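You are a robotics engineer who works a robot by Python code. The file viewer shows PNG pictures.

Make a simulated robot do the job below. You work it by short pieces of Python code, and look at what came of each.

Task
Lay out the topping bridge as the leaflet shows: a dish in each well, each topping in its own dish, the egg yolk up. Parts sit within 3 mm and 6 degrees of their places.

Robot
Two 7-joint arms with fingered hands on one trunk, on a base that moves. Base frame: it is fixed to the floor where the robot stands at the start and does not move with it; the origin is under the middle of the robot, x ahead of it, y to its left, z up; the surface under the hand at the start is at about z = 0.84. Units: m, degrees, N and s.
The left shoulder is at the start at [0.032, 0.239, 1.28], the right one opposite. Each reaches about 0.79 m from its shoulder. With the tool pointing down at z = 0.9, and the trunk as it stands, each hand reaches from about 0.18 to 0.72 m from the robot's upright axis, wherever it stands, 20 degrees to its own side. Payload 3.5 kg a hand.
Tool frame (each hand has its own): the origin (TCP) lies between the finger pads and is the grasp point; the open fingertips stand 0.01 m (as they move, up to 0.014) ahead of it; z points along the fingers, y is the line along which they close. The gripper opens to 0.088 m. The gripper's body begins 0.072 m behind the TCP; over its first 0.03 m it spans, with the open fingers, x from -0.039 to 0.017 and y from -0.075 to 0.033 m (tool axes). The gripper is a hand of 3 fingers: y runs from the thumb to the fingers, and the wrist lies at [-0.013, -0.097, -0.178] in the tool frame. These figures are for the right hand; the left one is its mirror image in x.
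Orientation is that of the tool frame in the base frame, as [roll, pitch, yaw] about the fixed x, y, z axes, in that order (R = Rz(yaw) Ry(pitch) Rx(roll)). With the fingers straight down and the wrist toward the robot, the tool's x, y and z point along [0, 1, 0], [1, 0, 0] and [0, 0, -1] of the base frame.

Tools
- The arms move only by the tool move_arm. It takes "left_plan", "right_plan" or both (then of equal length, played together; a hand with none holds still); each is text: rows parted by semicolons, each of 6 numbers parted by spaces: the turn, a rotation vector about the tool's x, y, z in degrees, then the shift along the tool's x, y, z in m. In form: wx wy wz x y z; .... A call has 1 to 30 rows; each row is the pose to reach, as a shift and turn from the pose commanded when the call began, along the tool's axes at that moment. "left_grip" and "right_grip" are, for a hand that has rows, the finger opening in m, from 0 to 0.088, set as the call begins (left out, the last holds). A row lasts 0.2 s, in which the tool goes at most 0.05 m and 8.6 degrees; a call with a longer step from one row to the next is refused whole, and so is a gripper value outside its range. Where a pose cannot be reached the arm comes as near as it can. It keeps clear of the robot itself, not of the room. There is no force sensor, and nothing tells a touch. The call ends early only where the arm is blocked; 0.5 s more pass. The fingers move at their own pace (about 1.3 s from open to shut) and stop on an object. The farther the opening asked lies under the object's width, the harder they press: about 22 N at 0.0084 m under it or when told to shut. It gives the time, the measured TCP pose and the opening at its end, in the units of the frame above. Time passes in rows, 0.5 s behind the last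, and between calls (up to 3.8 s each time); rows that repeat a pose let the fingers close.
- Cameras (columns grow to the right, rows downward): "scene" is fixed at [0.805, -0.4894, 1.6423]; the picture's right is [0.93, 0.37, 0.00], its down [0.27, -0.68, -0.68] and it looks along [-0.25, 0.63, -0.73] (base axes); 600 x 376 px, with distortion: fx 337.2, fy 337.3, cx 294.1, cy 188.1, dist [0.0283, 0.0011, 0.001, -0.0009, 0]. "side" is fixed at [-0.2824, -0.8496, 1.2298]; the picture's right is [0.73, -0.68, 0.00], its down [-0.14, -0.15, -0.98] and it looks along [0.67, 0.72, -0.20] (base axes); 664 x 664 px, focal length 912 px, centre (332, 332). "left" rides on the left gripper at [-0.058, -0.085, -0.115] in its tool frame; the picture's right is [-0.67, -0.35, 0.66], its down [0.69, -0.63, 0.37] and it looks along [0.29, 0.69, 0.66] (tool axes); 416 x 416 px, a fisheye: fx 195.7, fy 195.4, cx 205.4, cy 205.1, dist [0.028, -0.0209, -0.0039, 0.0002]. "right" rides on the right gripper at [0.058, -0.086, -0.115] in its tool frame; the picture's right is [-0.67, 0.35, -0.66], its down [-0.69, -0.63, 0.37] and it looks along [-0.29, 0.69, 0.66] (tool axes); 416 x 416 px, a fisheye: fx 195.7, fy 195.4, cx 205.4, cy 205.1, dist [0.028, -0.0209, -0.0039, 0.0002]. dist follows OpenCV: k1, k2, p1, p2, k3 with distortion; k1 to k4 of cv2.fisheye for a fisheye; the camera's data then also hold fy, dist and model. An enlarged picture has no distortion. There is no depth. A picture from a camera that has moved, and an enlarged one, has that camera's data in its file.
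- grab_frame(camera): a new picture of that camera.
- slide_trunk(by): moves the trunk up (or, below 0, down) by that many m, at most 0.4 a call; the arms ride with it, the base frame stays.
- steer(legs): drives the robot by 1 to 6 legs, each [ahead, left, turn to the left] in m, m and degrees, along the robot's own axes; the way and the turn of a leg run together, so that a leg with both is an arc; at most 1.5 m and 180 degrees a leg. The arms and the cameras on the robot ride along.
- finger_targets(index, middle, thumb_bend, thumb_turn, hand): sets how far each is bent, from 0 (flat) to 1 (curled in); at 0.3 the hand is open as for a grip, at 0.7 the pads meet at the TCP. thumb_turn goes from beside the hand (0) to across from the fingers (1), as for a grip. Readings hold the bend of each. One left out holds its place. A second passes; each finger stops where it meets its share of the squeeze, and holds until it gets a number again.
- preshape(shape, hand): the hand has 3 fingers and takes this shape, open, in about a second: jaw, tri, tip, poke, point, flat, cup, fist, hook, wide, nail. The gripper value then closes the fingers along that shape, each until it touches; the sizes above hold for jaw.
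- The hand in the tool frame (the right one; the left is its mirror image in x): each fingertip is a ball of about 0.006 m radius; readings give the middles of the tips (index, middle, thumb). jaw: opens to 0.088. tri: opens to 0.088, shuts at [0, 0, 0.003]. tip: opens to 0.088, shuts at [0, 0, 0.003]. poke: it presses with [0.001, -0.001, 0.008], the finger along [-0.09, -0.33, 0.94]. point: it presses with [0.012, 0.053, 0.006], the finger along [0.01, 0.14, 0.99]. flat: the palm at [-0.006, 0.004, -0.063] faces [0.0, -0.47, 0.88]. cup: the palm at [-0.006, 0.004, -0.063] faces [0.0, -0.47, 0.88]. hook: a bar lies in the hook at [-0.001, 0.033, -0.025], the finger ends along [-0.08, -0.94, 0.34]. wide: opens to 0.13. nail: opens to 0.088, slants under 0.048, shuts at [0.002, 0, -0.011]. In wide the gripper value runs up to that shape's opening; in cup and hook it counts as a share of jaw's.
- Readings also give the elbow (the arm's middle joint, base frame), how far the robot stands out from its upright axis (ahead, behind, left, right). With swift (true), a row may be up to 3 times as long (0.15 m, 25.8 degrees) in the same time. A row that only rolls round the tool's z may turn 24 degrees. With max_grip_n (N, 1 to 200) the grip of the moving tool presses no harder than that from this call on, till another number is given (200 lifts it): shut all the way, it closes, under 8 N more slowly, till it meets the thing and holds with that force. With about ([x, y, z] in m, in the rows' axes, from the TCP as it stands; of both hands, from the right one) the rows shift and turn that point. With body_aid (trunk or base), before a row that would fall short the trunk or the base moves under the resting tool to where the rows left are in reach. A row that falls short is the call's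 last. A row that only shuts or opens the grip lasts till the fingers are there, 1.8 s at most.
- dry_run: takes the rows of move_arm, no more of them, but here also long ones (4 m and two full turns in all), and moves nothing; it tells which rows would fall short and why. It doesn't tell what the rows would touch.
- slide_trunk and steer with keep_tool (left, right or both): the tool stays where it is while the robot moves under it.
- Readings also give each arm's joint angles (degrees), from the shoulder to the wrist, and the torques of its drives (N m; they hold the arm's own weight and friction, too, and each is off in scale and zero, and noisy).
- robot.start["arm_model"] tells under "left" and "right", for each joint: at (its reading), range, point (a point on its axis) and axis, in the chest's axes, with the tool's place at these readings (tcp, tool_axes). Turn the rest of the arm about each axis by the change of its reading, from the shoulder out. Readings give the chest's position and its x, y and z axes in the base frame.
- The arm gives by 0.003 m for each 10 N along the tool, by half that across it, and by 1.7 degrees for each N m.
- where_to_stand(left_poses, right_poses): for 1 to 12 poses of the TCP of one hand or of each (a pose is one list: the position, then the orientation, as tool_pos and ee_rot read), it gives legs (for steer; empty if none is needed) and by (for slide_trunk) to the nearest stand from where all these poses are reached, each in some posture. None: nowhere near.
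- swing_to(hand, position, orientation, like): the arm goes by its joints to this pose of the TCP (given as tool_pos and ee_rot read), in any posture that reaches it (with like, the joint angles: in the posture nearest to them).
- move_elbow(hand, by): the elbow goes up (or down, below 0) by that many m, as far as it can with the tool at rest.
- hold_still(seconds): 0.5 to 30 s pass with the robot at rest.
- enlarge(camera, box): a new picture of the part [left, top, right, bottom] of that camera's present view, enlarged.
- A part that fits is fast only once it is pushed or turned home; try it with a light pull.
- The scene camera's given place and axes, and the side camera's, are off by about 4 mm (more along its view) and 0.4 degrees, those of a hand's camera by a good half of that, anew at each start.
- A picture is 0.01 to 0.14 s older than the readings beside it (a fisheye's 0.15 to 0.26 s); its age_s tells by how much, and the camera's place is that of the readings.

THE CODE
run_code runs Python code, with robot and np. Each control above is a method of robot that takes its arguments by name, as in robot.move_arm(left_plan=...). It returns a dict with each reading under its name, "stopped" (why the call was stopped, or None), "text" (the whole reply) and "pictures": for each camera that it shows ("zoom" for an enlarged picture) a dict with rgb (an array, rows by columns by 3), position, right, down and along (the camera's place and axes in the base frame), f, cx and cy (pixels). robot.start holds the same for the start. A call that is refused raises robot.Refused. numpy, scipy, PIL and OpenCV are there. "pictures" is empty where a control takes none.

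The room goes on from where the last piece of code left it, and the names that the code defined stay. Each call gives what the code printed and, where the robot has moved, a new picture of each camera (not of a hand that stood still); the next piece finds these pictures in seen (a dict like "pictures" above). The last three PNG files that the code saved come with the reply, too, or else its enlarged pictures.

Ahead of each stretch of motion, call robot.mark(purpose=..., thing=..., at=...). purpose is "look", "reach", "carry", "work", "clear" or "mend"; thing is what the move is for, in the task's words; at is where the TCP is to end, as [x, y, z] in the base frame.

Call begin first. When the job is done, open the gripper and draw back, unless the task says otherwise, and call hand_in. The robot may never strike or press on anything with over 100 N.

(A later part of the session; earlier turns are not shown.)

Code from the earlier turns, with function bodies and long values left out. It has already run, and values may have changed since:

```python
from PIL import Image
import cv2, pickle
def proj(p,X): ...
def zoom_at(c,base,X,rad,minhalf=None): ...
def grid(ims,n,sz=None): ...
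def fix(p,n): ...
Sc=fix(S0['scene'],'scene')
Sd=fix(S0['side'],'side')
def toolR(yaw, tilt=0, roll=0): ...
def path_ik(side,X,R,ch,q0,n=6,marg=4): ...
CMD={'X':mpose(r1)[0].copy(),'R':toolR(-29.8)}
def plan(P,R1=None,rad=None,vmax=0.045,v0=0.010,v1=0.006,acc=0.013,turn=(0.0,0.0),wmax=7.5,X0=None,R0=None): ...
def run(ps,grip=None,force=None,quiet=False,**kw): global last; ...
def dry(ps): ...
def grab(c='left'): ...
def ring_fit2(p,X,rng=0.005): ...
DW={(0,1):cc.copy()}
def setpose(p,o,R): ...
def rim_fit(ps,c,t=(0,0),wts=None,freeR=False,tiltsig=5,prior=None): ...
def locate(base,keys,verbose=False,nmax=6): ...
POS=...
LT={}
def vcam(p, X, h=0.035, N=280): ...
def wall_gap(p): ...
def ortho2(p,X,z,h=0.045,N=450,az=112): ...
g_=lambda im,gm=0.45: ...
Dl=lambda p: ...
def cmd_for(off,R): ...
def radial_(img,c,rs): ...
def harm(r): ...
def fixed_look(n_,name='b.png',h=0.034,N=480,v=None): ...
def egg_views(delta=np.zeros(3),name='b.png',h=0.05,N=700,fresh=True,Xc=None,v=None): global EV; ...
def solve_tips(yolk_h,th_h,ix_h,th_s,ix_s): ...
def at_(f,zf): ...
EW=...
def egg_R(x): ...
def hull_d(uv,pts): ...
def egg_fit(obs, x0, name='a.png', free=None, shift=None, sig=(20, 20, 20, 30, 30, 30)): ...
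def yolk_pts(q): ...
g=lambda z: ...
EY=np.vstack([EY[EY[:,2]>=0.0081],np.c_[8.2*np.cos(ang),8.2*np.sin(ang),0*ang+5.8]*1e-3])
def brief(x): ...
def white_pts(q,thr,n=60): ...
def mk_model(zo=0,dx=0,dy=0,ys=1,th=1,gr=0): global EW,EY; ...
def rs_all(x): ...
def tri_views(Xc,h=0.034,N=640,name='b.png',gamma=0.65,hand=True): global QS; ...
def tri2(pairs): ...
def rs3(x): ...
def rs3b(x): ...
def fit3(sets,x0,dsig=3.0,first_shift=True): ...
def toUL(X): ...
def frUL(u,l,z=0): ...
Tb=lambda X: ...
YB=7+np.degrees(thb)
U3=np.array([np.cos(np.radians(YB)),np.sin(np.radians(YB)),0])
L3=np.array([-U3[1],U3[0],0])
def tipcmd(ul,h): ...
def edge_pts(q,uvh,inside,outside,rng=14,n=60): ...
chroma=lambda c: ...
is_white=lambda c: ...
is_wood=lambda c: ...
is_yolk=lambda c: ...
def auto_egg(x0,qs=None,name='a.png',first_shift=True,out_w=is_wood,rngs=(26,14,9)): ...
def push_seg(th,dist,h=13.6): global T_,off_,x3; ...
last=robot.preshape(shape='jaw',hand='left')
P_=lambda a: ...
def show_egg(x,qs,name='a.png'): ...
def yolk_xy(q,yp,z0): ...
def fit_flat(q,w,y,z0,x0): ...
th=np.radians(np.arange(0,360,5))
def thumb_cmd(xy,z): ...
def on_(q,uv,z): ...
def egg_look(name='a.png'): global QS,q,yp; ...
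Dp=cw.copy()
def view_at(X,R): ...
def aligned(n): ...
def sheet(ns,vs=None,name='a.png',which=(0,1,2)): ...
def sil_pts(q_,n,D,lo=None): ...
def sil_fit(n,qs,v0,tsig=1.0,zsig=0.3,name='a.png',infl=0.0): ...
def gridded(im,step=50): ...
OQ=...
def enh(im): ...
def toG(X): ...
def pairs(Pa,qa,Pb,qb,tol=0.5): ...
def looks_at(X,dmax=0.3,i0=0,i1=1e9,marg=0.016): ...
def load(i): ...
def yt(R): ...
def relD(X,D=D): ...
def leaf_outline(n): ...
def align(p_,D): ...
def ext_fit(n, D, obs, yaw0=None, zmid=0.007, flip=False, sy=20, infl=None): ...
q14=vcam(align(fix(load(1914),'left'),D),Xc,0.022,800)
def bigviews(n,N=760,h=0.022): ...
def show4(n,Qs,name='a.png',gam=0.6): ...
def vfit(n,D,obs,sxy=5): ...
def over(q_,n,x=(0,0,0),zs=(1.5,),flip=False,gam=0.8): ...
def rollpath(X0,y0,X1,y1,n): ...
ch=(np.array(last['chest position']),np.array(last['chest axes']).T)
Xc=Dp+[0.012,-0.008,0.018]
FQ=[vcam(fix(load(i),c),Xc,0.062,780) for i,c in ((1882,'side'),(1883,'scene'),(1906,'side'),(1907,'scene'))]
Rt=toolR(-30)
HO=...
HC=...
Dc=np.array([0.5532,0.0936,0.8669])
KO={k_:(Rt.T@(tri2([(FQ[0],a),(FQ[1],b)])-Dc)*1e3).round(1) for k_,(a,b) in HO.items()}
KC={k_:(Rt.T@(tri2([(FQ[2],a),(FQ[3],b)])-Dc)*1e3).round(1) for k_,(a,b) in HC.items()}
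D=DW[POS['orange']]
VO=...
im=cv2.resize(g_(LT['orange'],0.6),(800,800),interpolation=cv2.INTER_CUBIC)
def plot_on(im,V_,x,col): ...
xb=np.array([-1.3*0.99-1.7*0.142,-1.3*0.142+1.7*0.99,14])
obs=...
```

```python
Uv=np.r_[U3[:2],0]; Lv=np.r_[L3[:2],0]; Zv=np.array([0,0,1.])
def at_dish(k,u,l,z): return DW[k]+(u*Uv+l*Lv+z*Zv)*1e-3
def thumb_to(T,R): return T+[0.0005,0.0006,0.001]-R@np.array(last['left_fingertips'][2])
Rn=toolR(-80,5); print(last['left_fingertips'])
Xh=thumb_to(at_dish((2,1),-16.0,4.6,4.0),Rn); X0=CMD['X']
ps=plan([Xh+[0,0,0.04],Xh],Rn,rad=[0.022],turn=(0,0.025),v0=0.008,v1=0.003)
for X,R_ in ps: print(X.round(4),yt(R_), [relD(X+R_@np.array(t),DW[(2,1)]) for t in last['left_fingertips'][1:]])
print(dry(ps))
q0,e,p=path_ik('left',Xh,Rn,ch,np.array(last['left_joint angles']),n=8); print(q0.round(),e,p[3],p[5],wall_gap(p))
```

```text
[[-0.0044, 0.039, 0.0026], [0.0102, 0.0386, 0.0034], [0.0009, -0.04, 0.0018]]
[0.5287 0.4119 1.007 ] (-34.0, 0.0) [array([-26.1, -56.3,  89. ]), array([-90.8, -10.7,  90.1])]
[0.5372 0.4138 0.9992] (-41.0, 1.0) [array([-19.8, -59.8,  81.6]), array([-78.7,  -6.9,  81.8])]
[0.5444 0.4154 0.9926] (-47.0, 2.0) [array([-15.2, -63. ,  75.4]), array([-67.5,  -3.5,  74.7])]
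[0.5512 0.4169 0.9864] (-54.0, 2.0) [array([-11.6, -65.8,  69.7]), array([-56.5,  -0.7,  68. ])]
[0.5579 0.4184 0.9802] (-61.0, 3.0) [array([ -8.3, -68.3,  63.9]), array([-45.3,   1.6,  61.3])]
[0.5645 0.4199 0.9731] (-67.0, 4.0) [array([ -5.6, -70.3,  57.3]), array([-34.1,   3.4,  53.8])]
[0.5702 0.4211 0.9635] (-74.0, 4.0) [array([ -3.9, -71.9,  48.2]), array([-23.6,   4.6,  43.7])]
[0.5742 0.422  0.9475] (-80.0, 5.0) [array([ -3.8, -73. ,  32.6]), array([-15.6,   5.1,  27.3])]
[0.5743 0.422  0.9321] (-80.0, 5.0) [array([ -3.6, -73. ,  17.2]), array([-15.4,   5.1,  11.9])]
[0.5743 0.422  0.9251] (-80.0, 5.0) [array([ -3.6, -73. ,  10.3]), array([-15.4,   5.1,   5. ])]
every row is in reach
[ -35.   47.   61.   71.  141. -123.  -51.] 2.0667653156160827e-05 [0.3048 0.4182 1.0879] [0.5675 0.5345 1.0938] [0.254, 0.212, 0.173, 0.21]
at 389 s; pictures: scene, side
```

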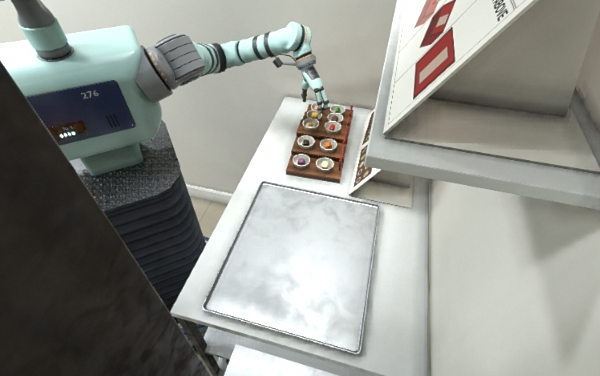

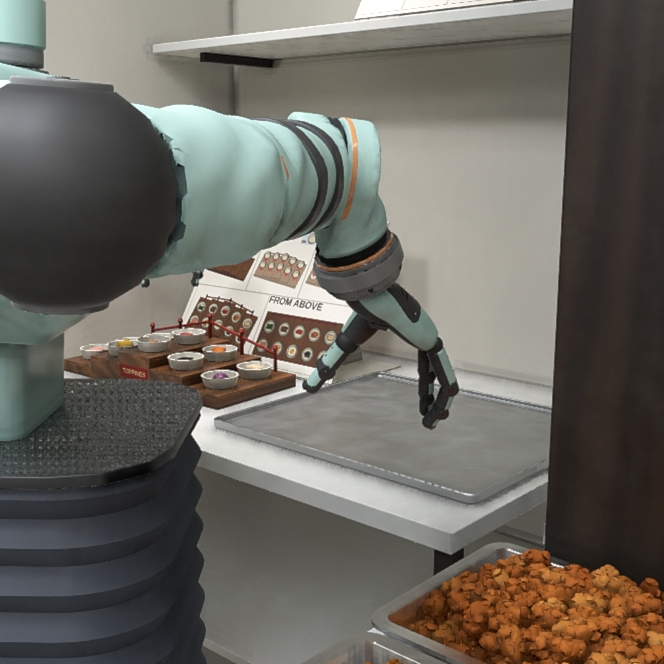

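```python
robot.mark(purpose='mend',thing='the red topping, to centre it in its dish',at=(Xh-[0,0,0.007]).tolist())
r=run(ps)
def close_look(n,x=(0,0,0),zs=(2,9),flip=False,name='a.png',N=800,h=0.03,gam=0.7):
    global CQ
    k=POS[n]; D_=DW[k]; Xc=D_-[0,0,0.004]
    P_=grab(); o_,R_=locate(P_,[('p',j) for j in DW if j!=k],nmax=7)
    V=setpose(zoom_at('left',P_,Xc,h+0.006),o_,R_)
    c,s=ring_fit2(V,D_,0.003); cl,t,inf=rim_fit([V],c); d=cl-V['position']; c2=V['position']+d*(D_[2]-V['position'][2])/d[2]
    print(' dish (U,L,z) free',relD(cl,D_),'on rim height',relD(c2,D_),'tilt',t.round(1),inf['n'],inf['med'])
    CQ=[vcam(V,Xc,h,N),vcam(fix(zoom_at('side',Sd,Xc,h+0.004),'side'),Xc,h,N),vcam(fix(zoom_at('scene',Sc,Xc,h+0.004),'scene'),Xc,h,N)]
    Tc=CMD['X']+CMD['R']@np.array(last['left_fingertips'][2])-[0.0005,0.0006,0.001]; print(' thumb (assumed)',relD(Tc,D_))
    ims=[]
    for q_ in CQ:
        im=over(q_,n,x,zs,flip,gam)
        for u_ in proj(q_,D_+0.0264*np.c_[np.cos(th),np.sin(th),0*th]): cv2.circle(im,tuple(int(round(x_)) for x_ in u_),1,(255,0,255),-1)
        u_=proj(q_,Tc[None])[0]; cv2.circle(im,(int(u_[0]),int(u_[1])),int(q_['f']*0.0057/np.linalg.norm(Tc-q_['position'])),(0,255,0),1)
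        ims.append(gridded(im))
    Image.fromarray(np.hstack(ims[:2])).save(name); Image.fromarray(ims[2]).save('c.png')
    return cl,t
cl,t=close_look('red',(-2.3,1.6,-4.5),zs=(6,))
```

```text
t 392.1 rows 10 cmd [0.5743 0.422  0.9251] err mm [-0.7 -1.3  2.2] deg [0.38 0.17 0.1 ] w 0.0642 q [-36.1, 46.8, 61.9, 72.4, 142.0, -124.4, -49.4] elbow [0.302, 0.4199, 1.0873]
 pnp n 6 [-1.3  3.2 -0.3] [0.06 0.05 0.11] maxres 1.5 hand-cmd [-0.8  1.   2.9] sd [0.41 0.36 0.33]
 dish (U,L,z) free [ 0.1  0.1 -0. ] on rim height [0.1 0.1 0. ] tilt [-0.  -0.1] [201] 0.041
 thumb (assumed) [-16.    4.6   4. ]
at 392 s; pictures: scene, left, side, a.png, c.png
```

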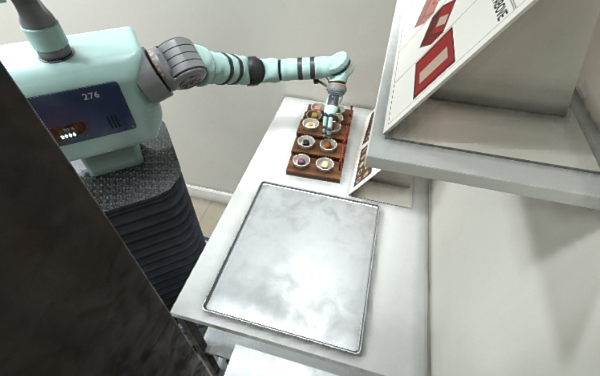

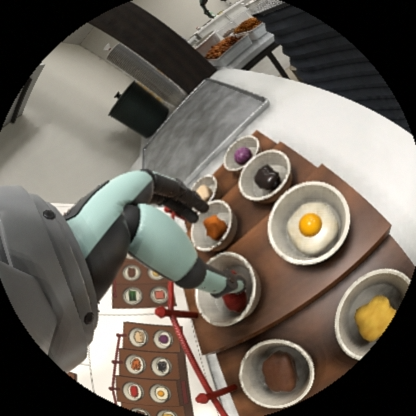

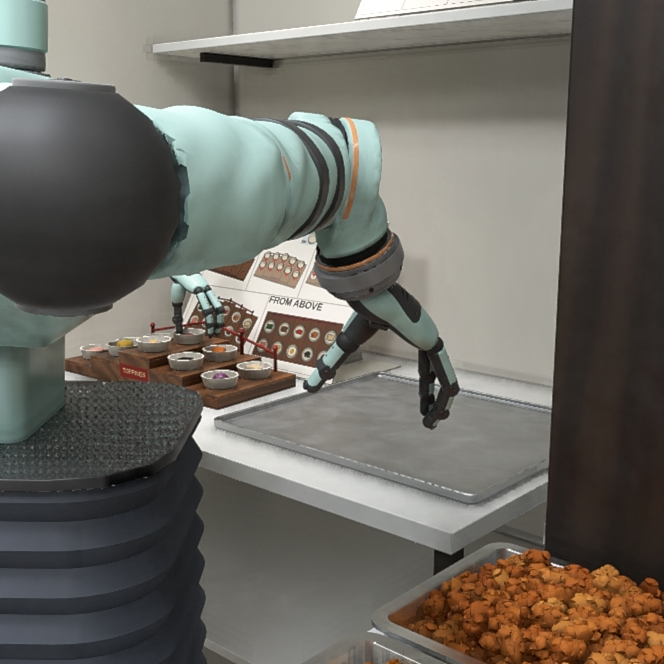

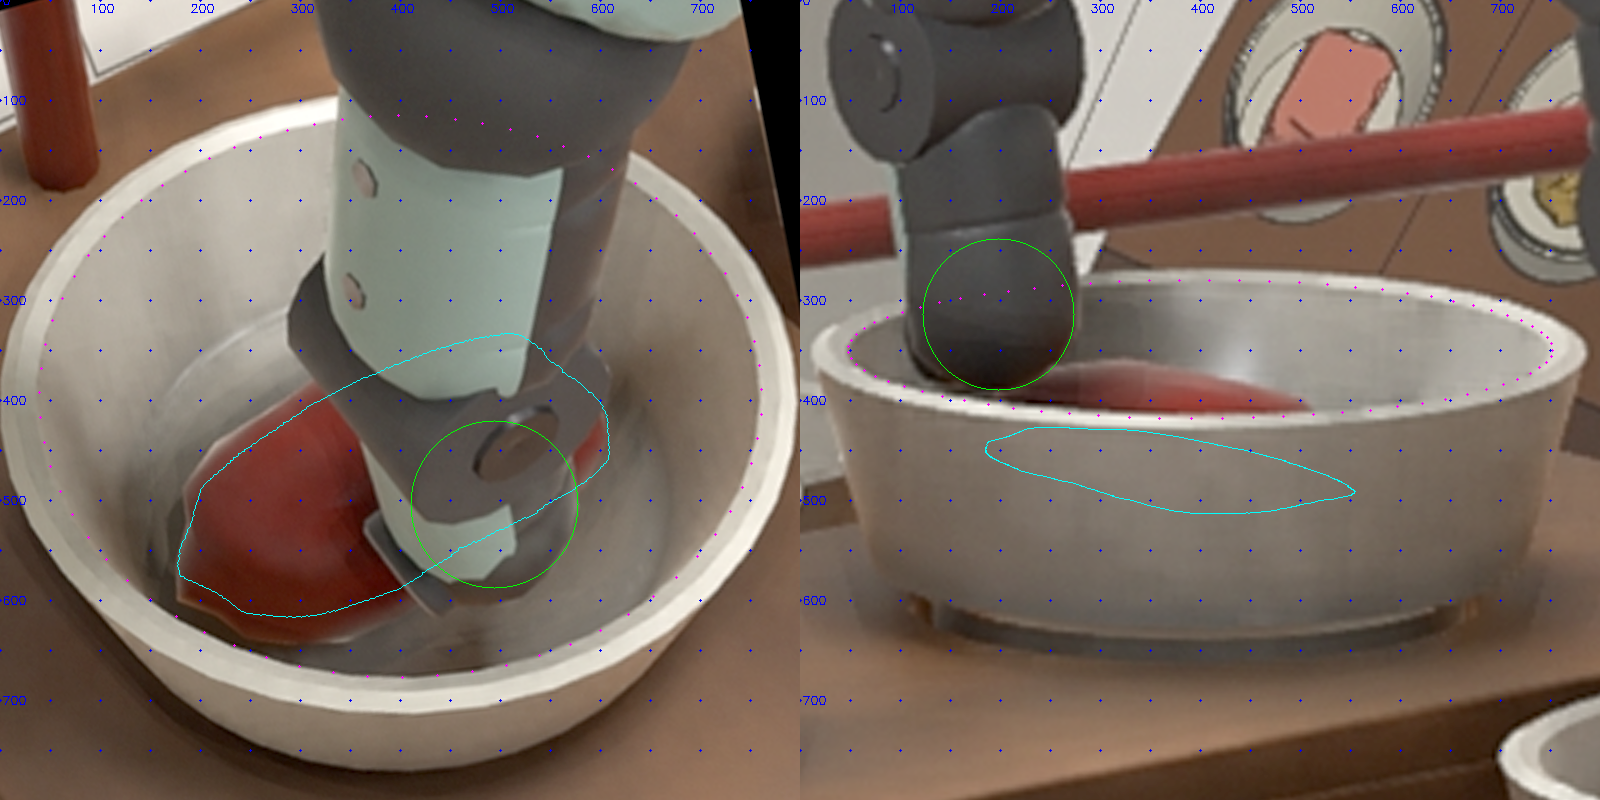

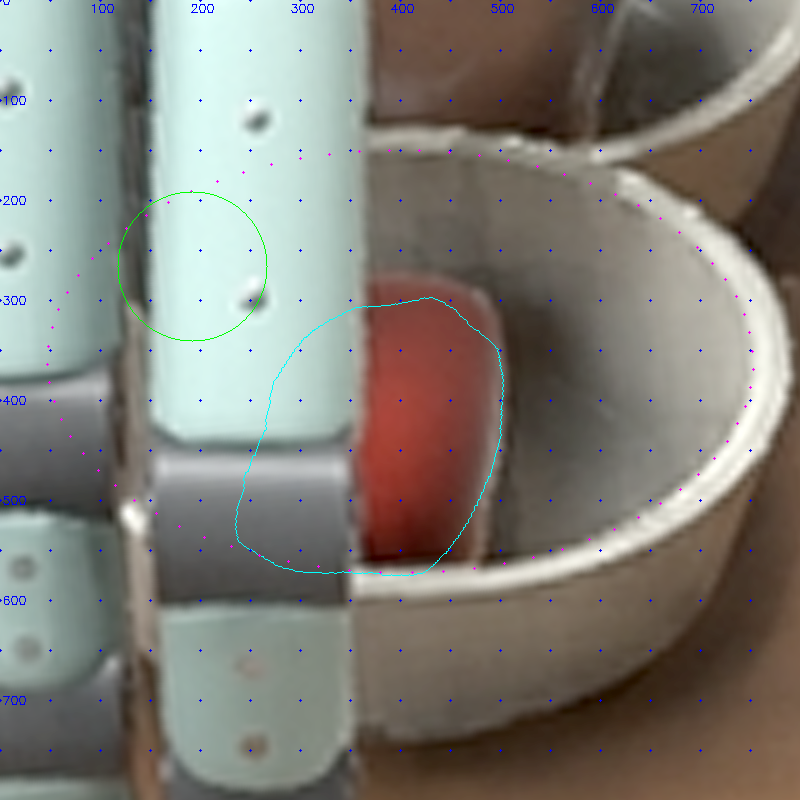

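```python
X0=CMD['X'].copy(); R0=CMD['R']
Xa=X0+(0.6*Uv-1.0*Lv-6.8*Zv)*1e-3; Xb=Xa+(2.8*Uv-2.2*Lv)*1e-3
ps=[(X0+(Xa-X0)*f,R0) for f in (0.4,0.8,1.0)]+[(Xa+(Xb-Xa)*f,R0) for f in (0.3,0.65,1.0)]
r=run(ps)
cl,t=close_look('red',(0,0,0),zs=(6,))
```

```text
t 393.5 rows 6 cmd [0.5782 0.4193 0.9183] err mm [-2.8 -1.7  3.3] deg [0.38 0.17 0.1 ] w 0.0642 q [-34.9, 46.6, 61.2, 71.9, 140.8, -123.8, -49.9] elbow [0.3056, 0.4139, 1.0853]
 pnp n 6 [-2.5  3.6 -0.3] [-0.08  0.1   0.1 ] maxres 0.6 hand-cmd [-2.7  0.9  3.7] sd [0.42 0.36 0.32]
 dish (U,L,z) free [0.1 0.1 0. ] on rim height [0.1 0.1 0. ] tilt [-0.   0.1] [200] 0.048
 thumb (assumed) [-12.6   1.4  -2.8]
at 394 s; pictures: scene, left, side, a.png, c.png
```

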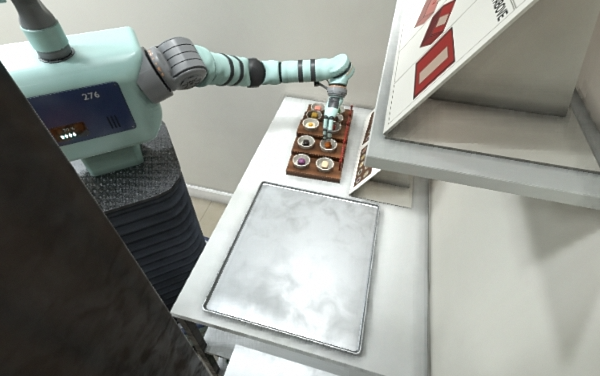

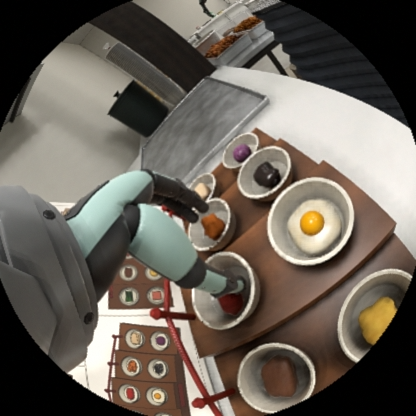

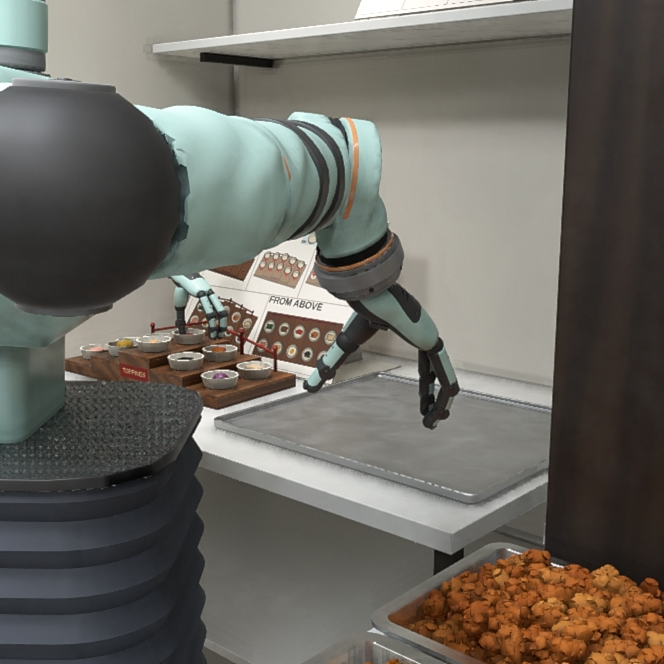

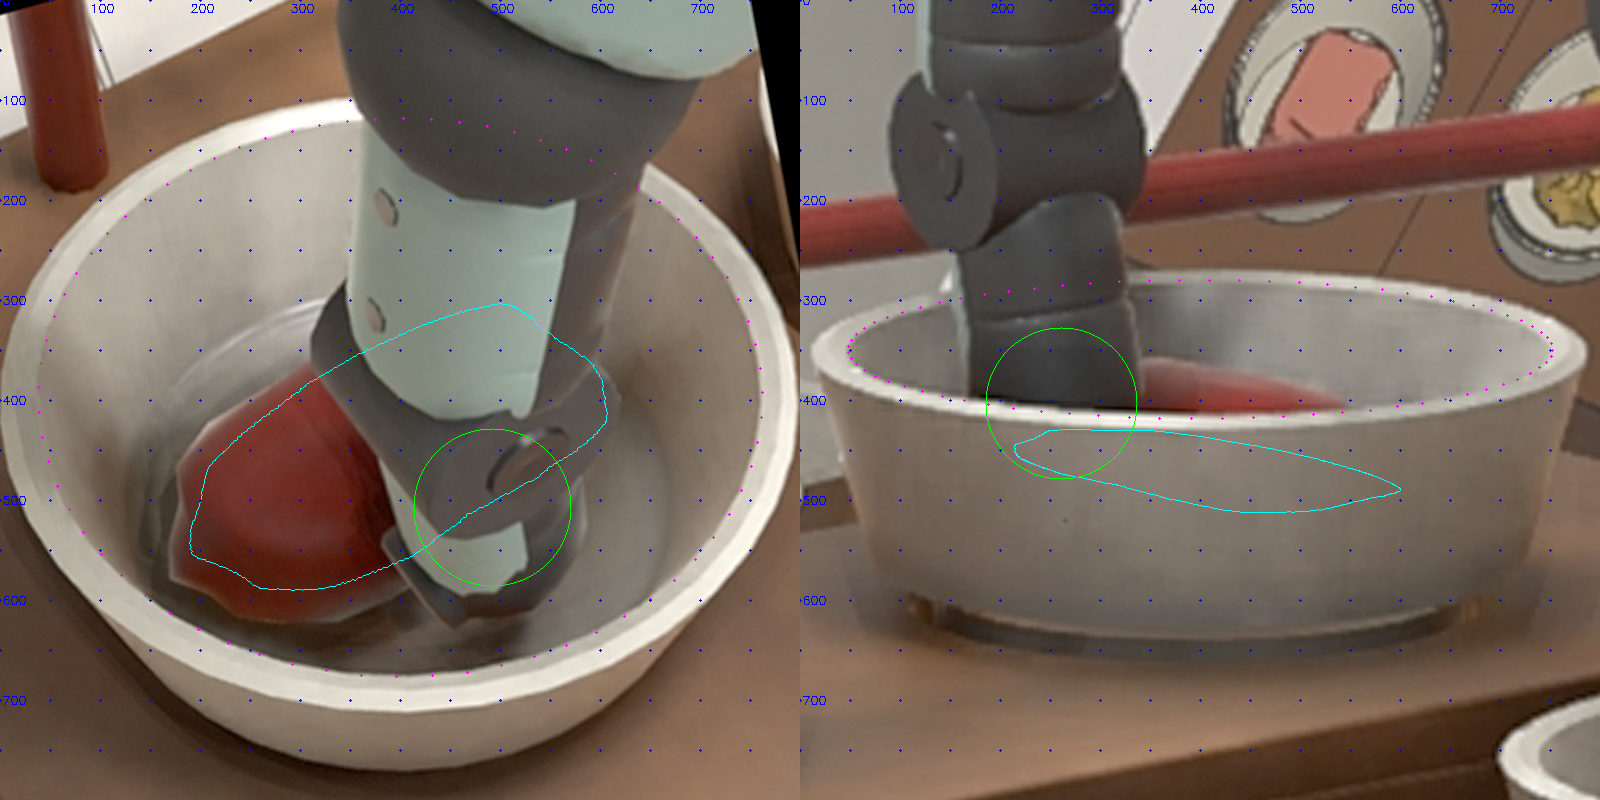

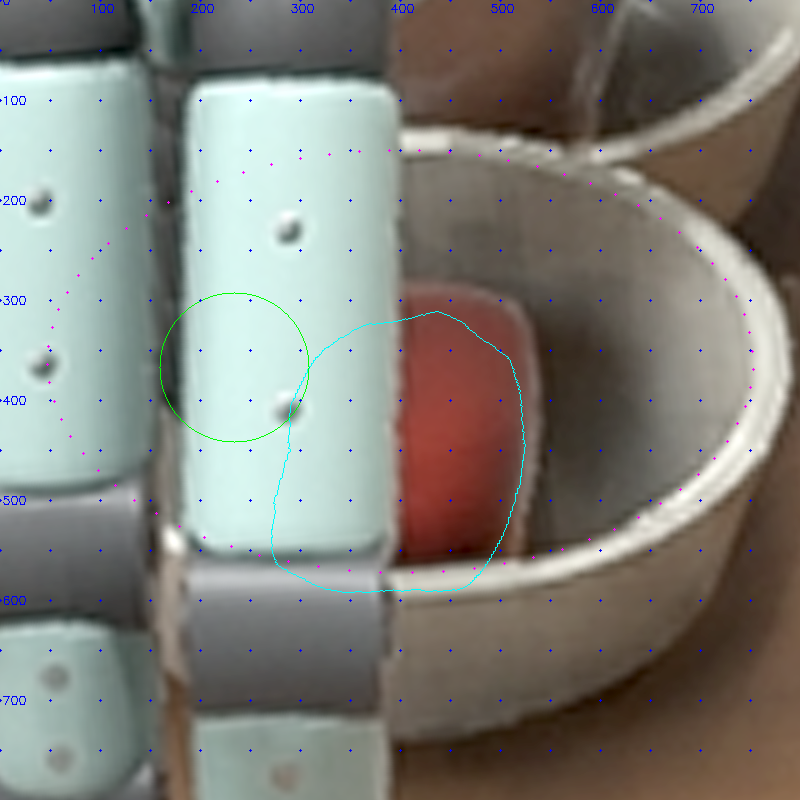

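```python
def top_views(ns,spec,name='a.png',N=800):
    P_=grab(); o_,R_=locate(P_,[('p',j) for j in DW],nmax=7); out={}; ims=[]
    for n in ns:
        D_=DW[POS[n]]; Xc=D_-[0,0,0.007]; V=align(setpose(zoom_at('left',P_,Xc,0.036),o_,R_),D_); out[n]=V
        d=V['position']-D_; print(n,'az',np.degrees(np.arctan2(d[1],d[0])).round(),'el',np.degrees(np.arctan2(d[2],np.hypot(*d[:2]))).round())
        x,z,flip=spec[n]
        im=g_(ortho2(V,D_,D_[2]-0.0153+z*1e-3,h=0.025,N=N,az=YB),0.7).copy()
        Lo=leaf_outline(n)*(-1 if flip else 1); Lo=Lo*(1-0.6/np.linalg.norm(Lo,axis=1))[:,None]; a=np.radians(x[2]); Q_=Lo@np.array([[np.cos(a),np.sin(a)],[-np.sin(a),np.cos(a)]])+x[:2]
        cv2.polylines(im,[np.c_[N/2-Q_[:,1]*N/50,N/2-Q_[:,0]*N/50].round().astype(np.int32)],True,(0,255,255),1); ims.append(gridded(im))
    ims+=[gridded(cv2.resize(g_(LT[n][::-1,::-1] if spec[n][2] else LT[n],0.7),(N,N),interpolation=cv2.INTER_CUBIC)) for n in ns]
    Image.fromarray(grid(ims,len(ns))).save(name); return out
TVW=top_views(['egg','brown'],{'egg':((0,0,0),2,False),'brown':((0,0,0),7,True)})
```

```text
pnp n 6 [-2.5  3.5 -0.3] [-0.05  0.09  0.09] maxres 0.6 hand-cmd [-2.7  0.8  3.7] sd [0.41 0.35 0.32]
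  align [ 0.   0.1 -0.1] [223] 0.034
egg az 94.0 el 62.0
  align [-0.1 -0.  -0. ] [240] 0.076
brown az -157.0 el 60.0
at 394 s; pictures: a.png
```

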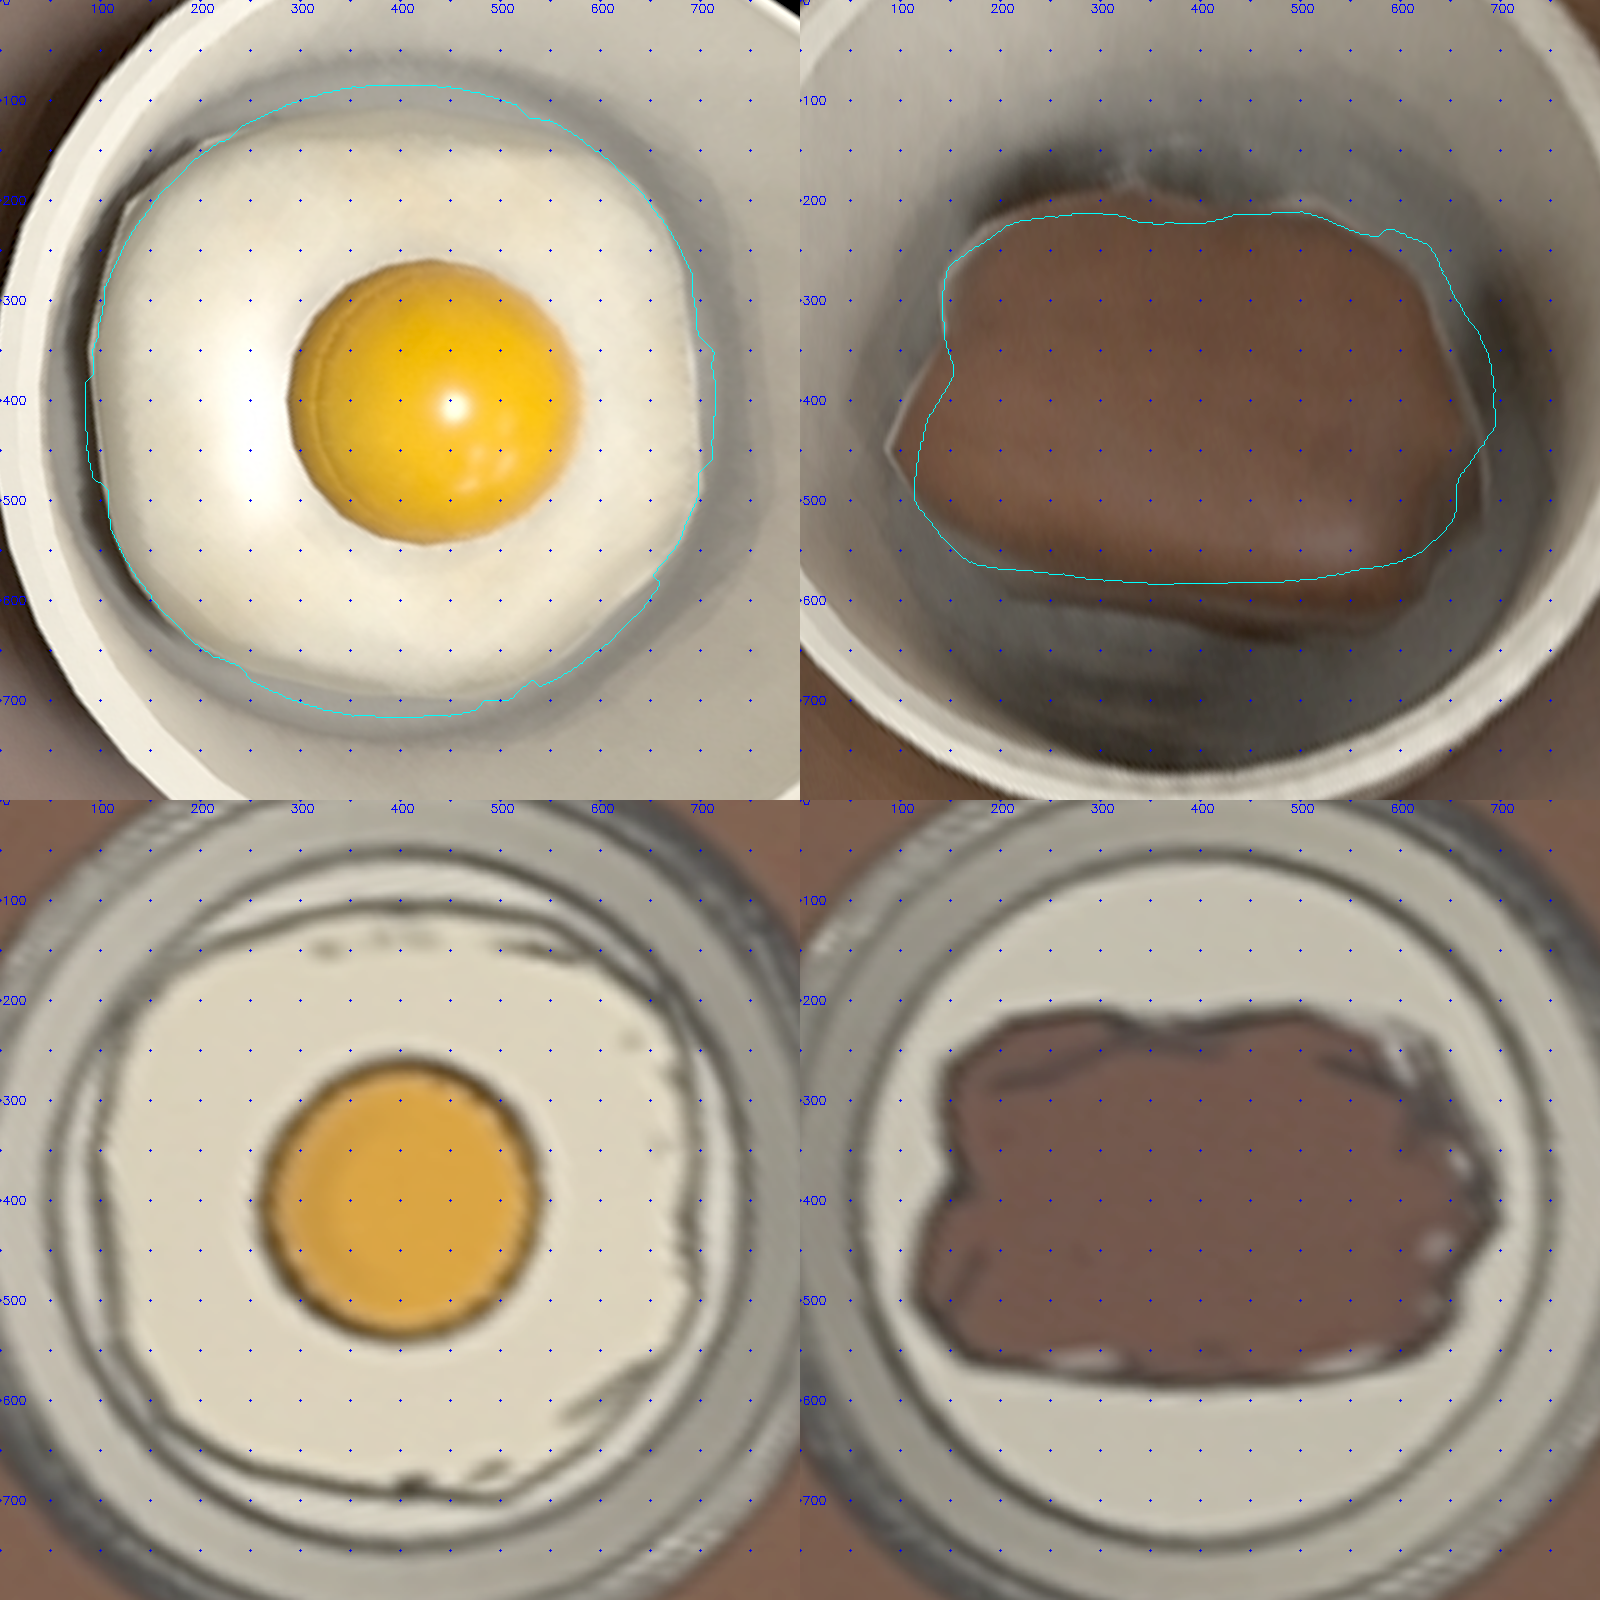

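```python
Dk=DW[(2,0)]
qe=vcam(TVW['egg'],Dk-[0,0,0.012],0.024,900)
f=qe['rgb'].astype(np.float32); im=np.clip((f-130)*2.2,0,255).astype(np.uint8)
im2=im.copy(); X_=np.r_[Dk[:2]*1e3,(Dk[2]-0.0151)*1e3,-81.85,0,0]; R_=egg_R(X_)
for M_ in (EW,EY): cv2.polylines(im2,[cv2.convexHull(proj(qe,X_[:3]*1e-3+M_@R_.T).round().astype(np.int32))],True,(255,0,255),1)
Image.fromarray(np.hstack([gridded(im),im2])).save('a.png')
```

```text
at 394 s; pictures: a.png
```

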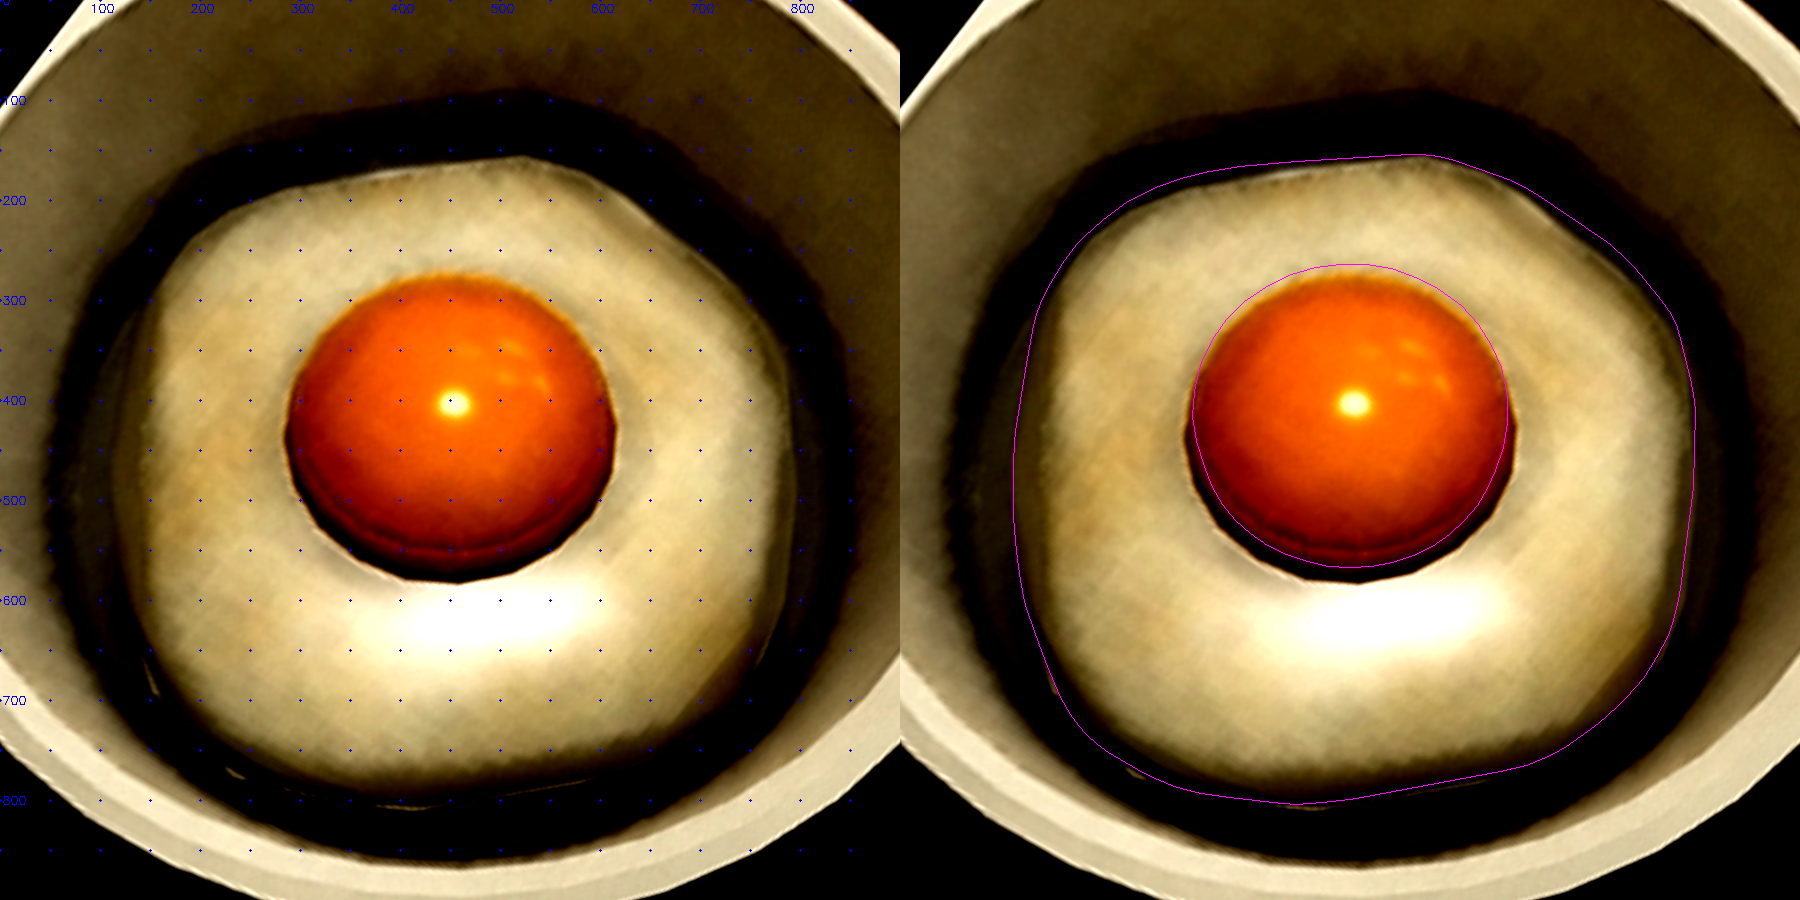

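```python
X0=CMD['X'].copy(); R0=CMD['R']
Xh=thumb_to(at_dish((1,1),-0.3,18.0,8.0),R0)
Xu=X0+(-2.0*Uv+17*Zv)*1e-3
ps=plan([Xu,np.r_[Xh[:2],Xu[2]],Xh],R0,rad=[0.007,0.016],vmax=0.025,v0=0.005,v1=0.003,acc=0.008)
for X,R_ in ps: print(X.round(4),[relD(X+R_@np.array(t),DW[(2,1)]) for t in last['left_fingertips'][2:]])
t=dry(ps); print(t); assert t.startswith('every')
robot.mark(purpose='mend',thing='the orange topping, to centre and square it in its dish',at=(Xh-[0,0,0.003]).tolist())
r=run(ps)
xb=np.array([-1.4,2.2,13.5])
cl,t=close_look('orange',xb,zs=(10,))
```

```text
[0.5772 0.4192 0.9261] [array([-12.9,   1.9,   6. ])]
[0.5788 0.4117 0.9353] [array([-12.5,  -5.8,  15.2])]
[0.5857 0.392  0.9353] [array([ -8.4, -26.2,  15.2])]
[0.5927 0.3722 0.9352] [array([ -4.3, -46.8,  15.1])]
[0.5968 0.3604 0.927 ] [array([ -1.9, -59. ,   6.8])]
[0.5973 0.3593 0.9165] [array([ -1.6, -60.2,  -3.7])]
[0.5973 0.3593 0.9111] [array([ -1.6, -60.2,  -9. ])]
every row is in reach
t 395.3 rows 7 cmd [0.5973 0.3593 0.9111] err mm [-1.8 -2.2 -0.4] deg [-0.02  0.1   0.1 ] w 0.0642 q [-31.4, 44.1, 56.7, 81.7, 134.8, -116.4, -45.4] elbow [0.3101, 0.3993, 1.0617]
 pnp n 4 [-1.7  3.9  2. ] [-0.01  0.05  0.15] maxres 0.6 hand-cmd [-2.1  1.2  3.3] sd [0.41 0.37 0.32]
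 dish (U,L,z) free [ 0.  -0.1 -0. ] on rim height [ 0. -0.  0.] tilt [-0. -0.] [189] 0.029
 thumb (assumed) [-0.3 18.   8. ]
at 395 s; pictures: scene, left, side, a.png, c.png
```

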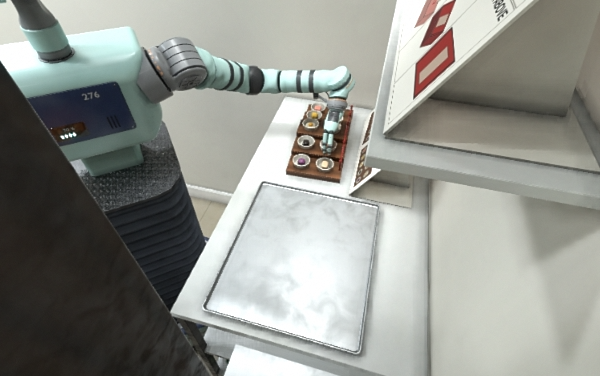

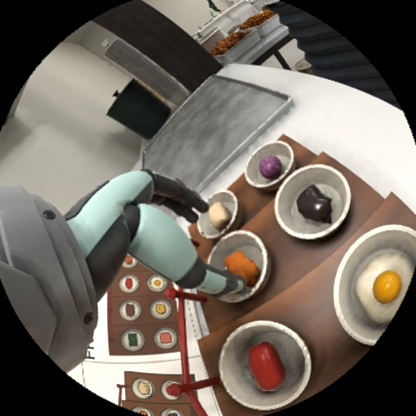

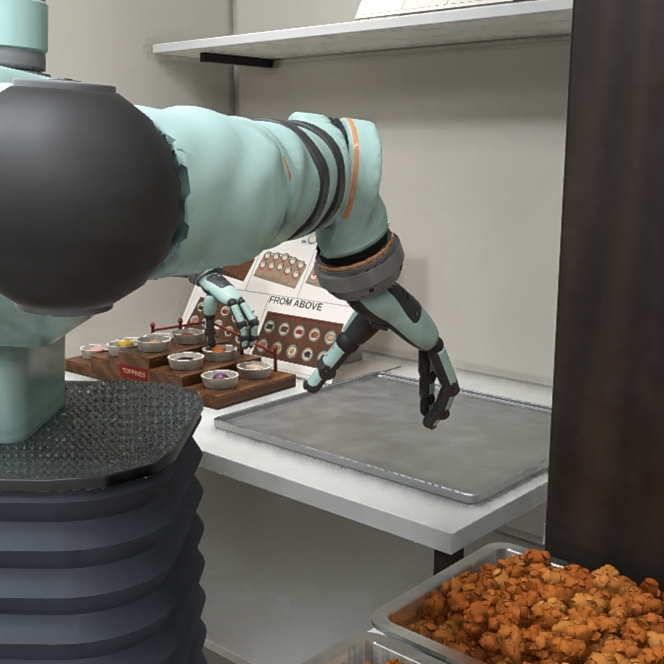

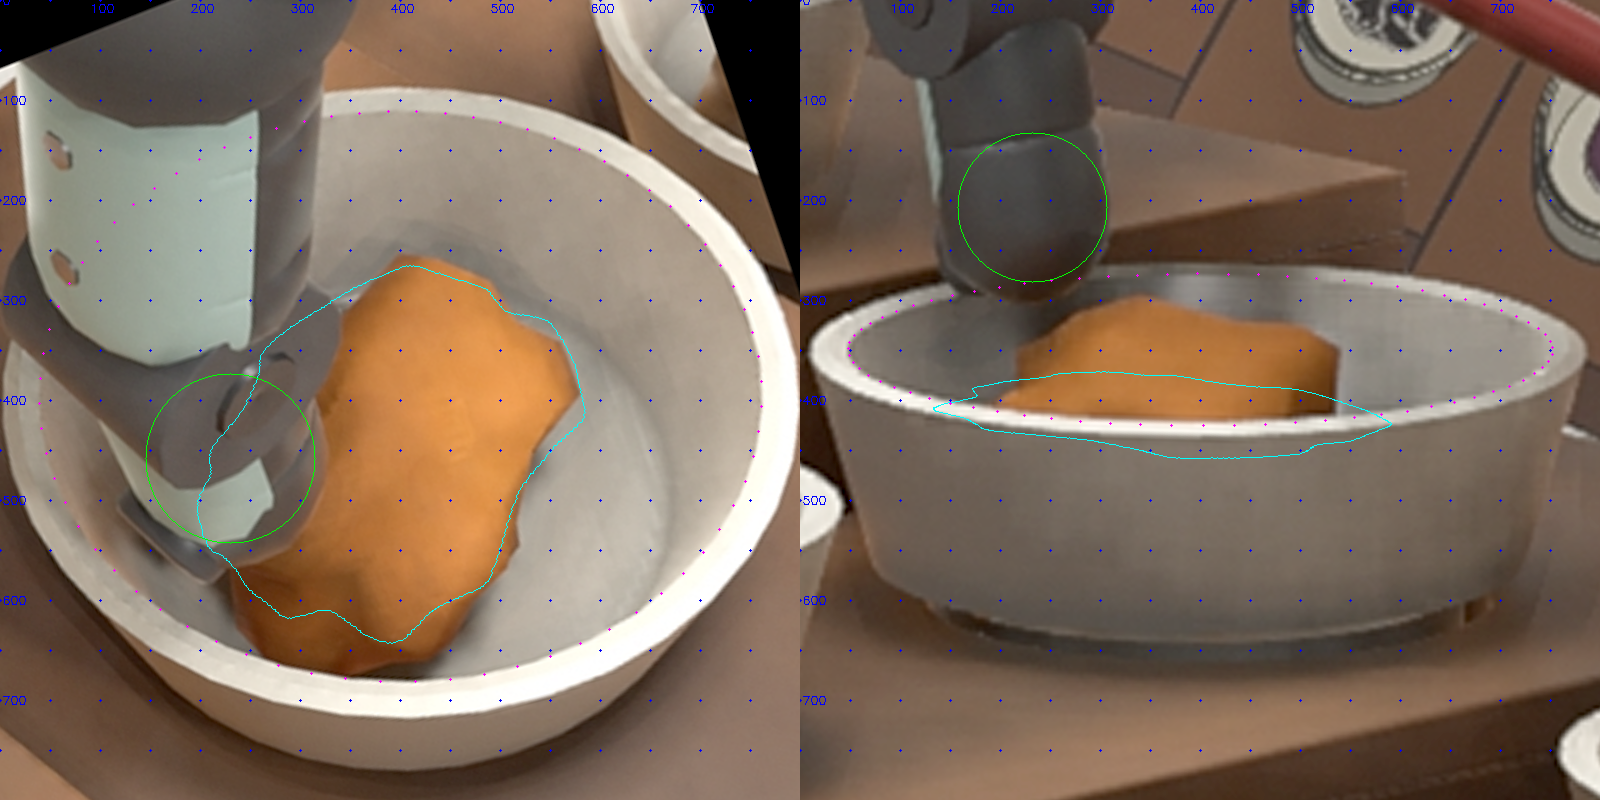

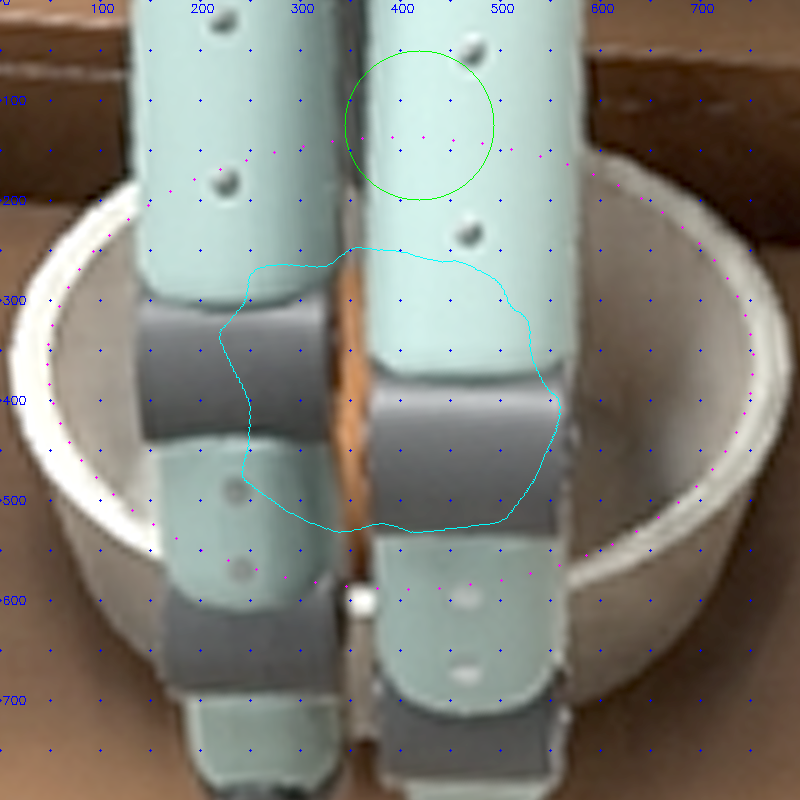

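```python
TVR=top_views(['red','black'],{'red':((0,0,0),6,False),'black':((0,0,0),6,False)})
```

```text
pnp n 5 [-1.8  3.9  2. ] [-0.    0.06  0.14] maxres 0.6 hand-cmd [-2.2  1.2  3.3] sd [0.4  0.34 0.29]
  align [-0.1  0.1 -0.1] [238] 0.055
red az -168.0 el 59.0
  align [-0.  0. -0.] [232] 0.03
black az 87.0 el 58.0
at 395 s; pictures: a.png
```

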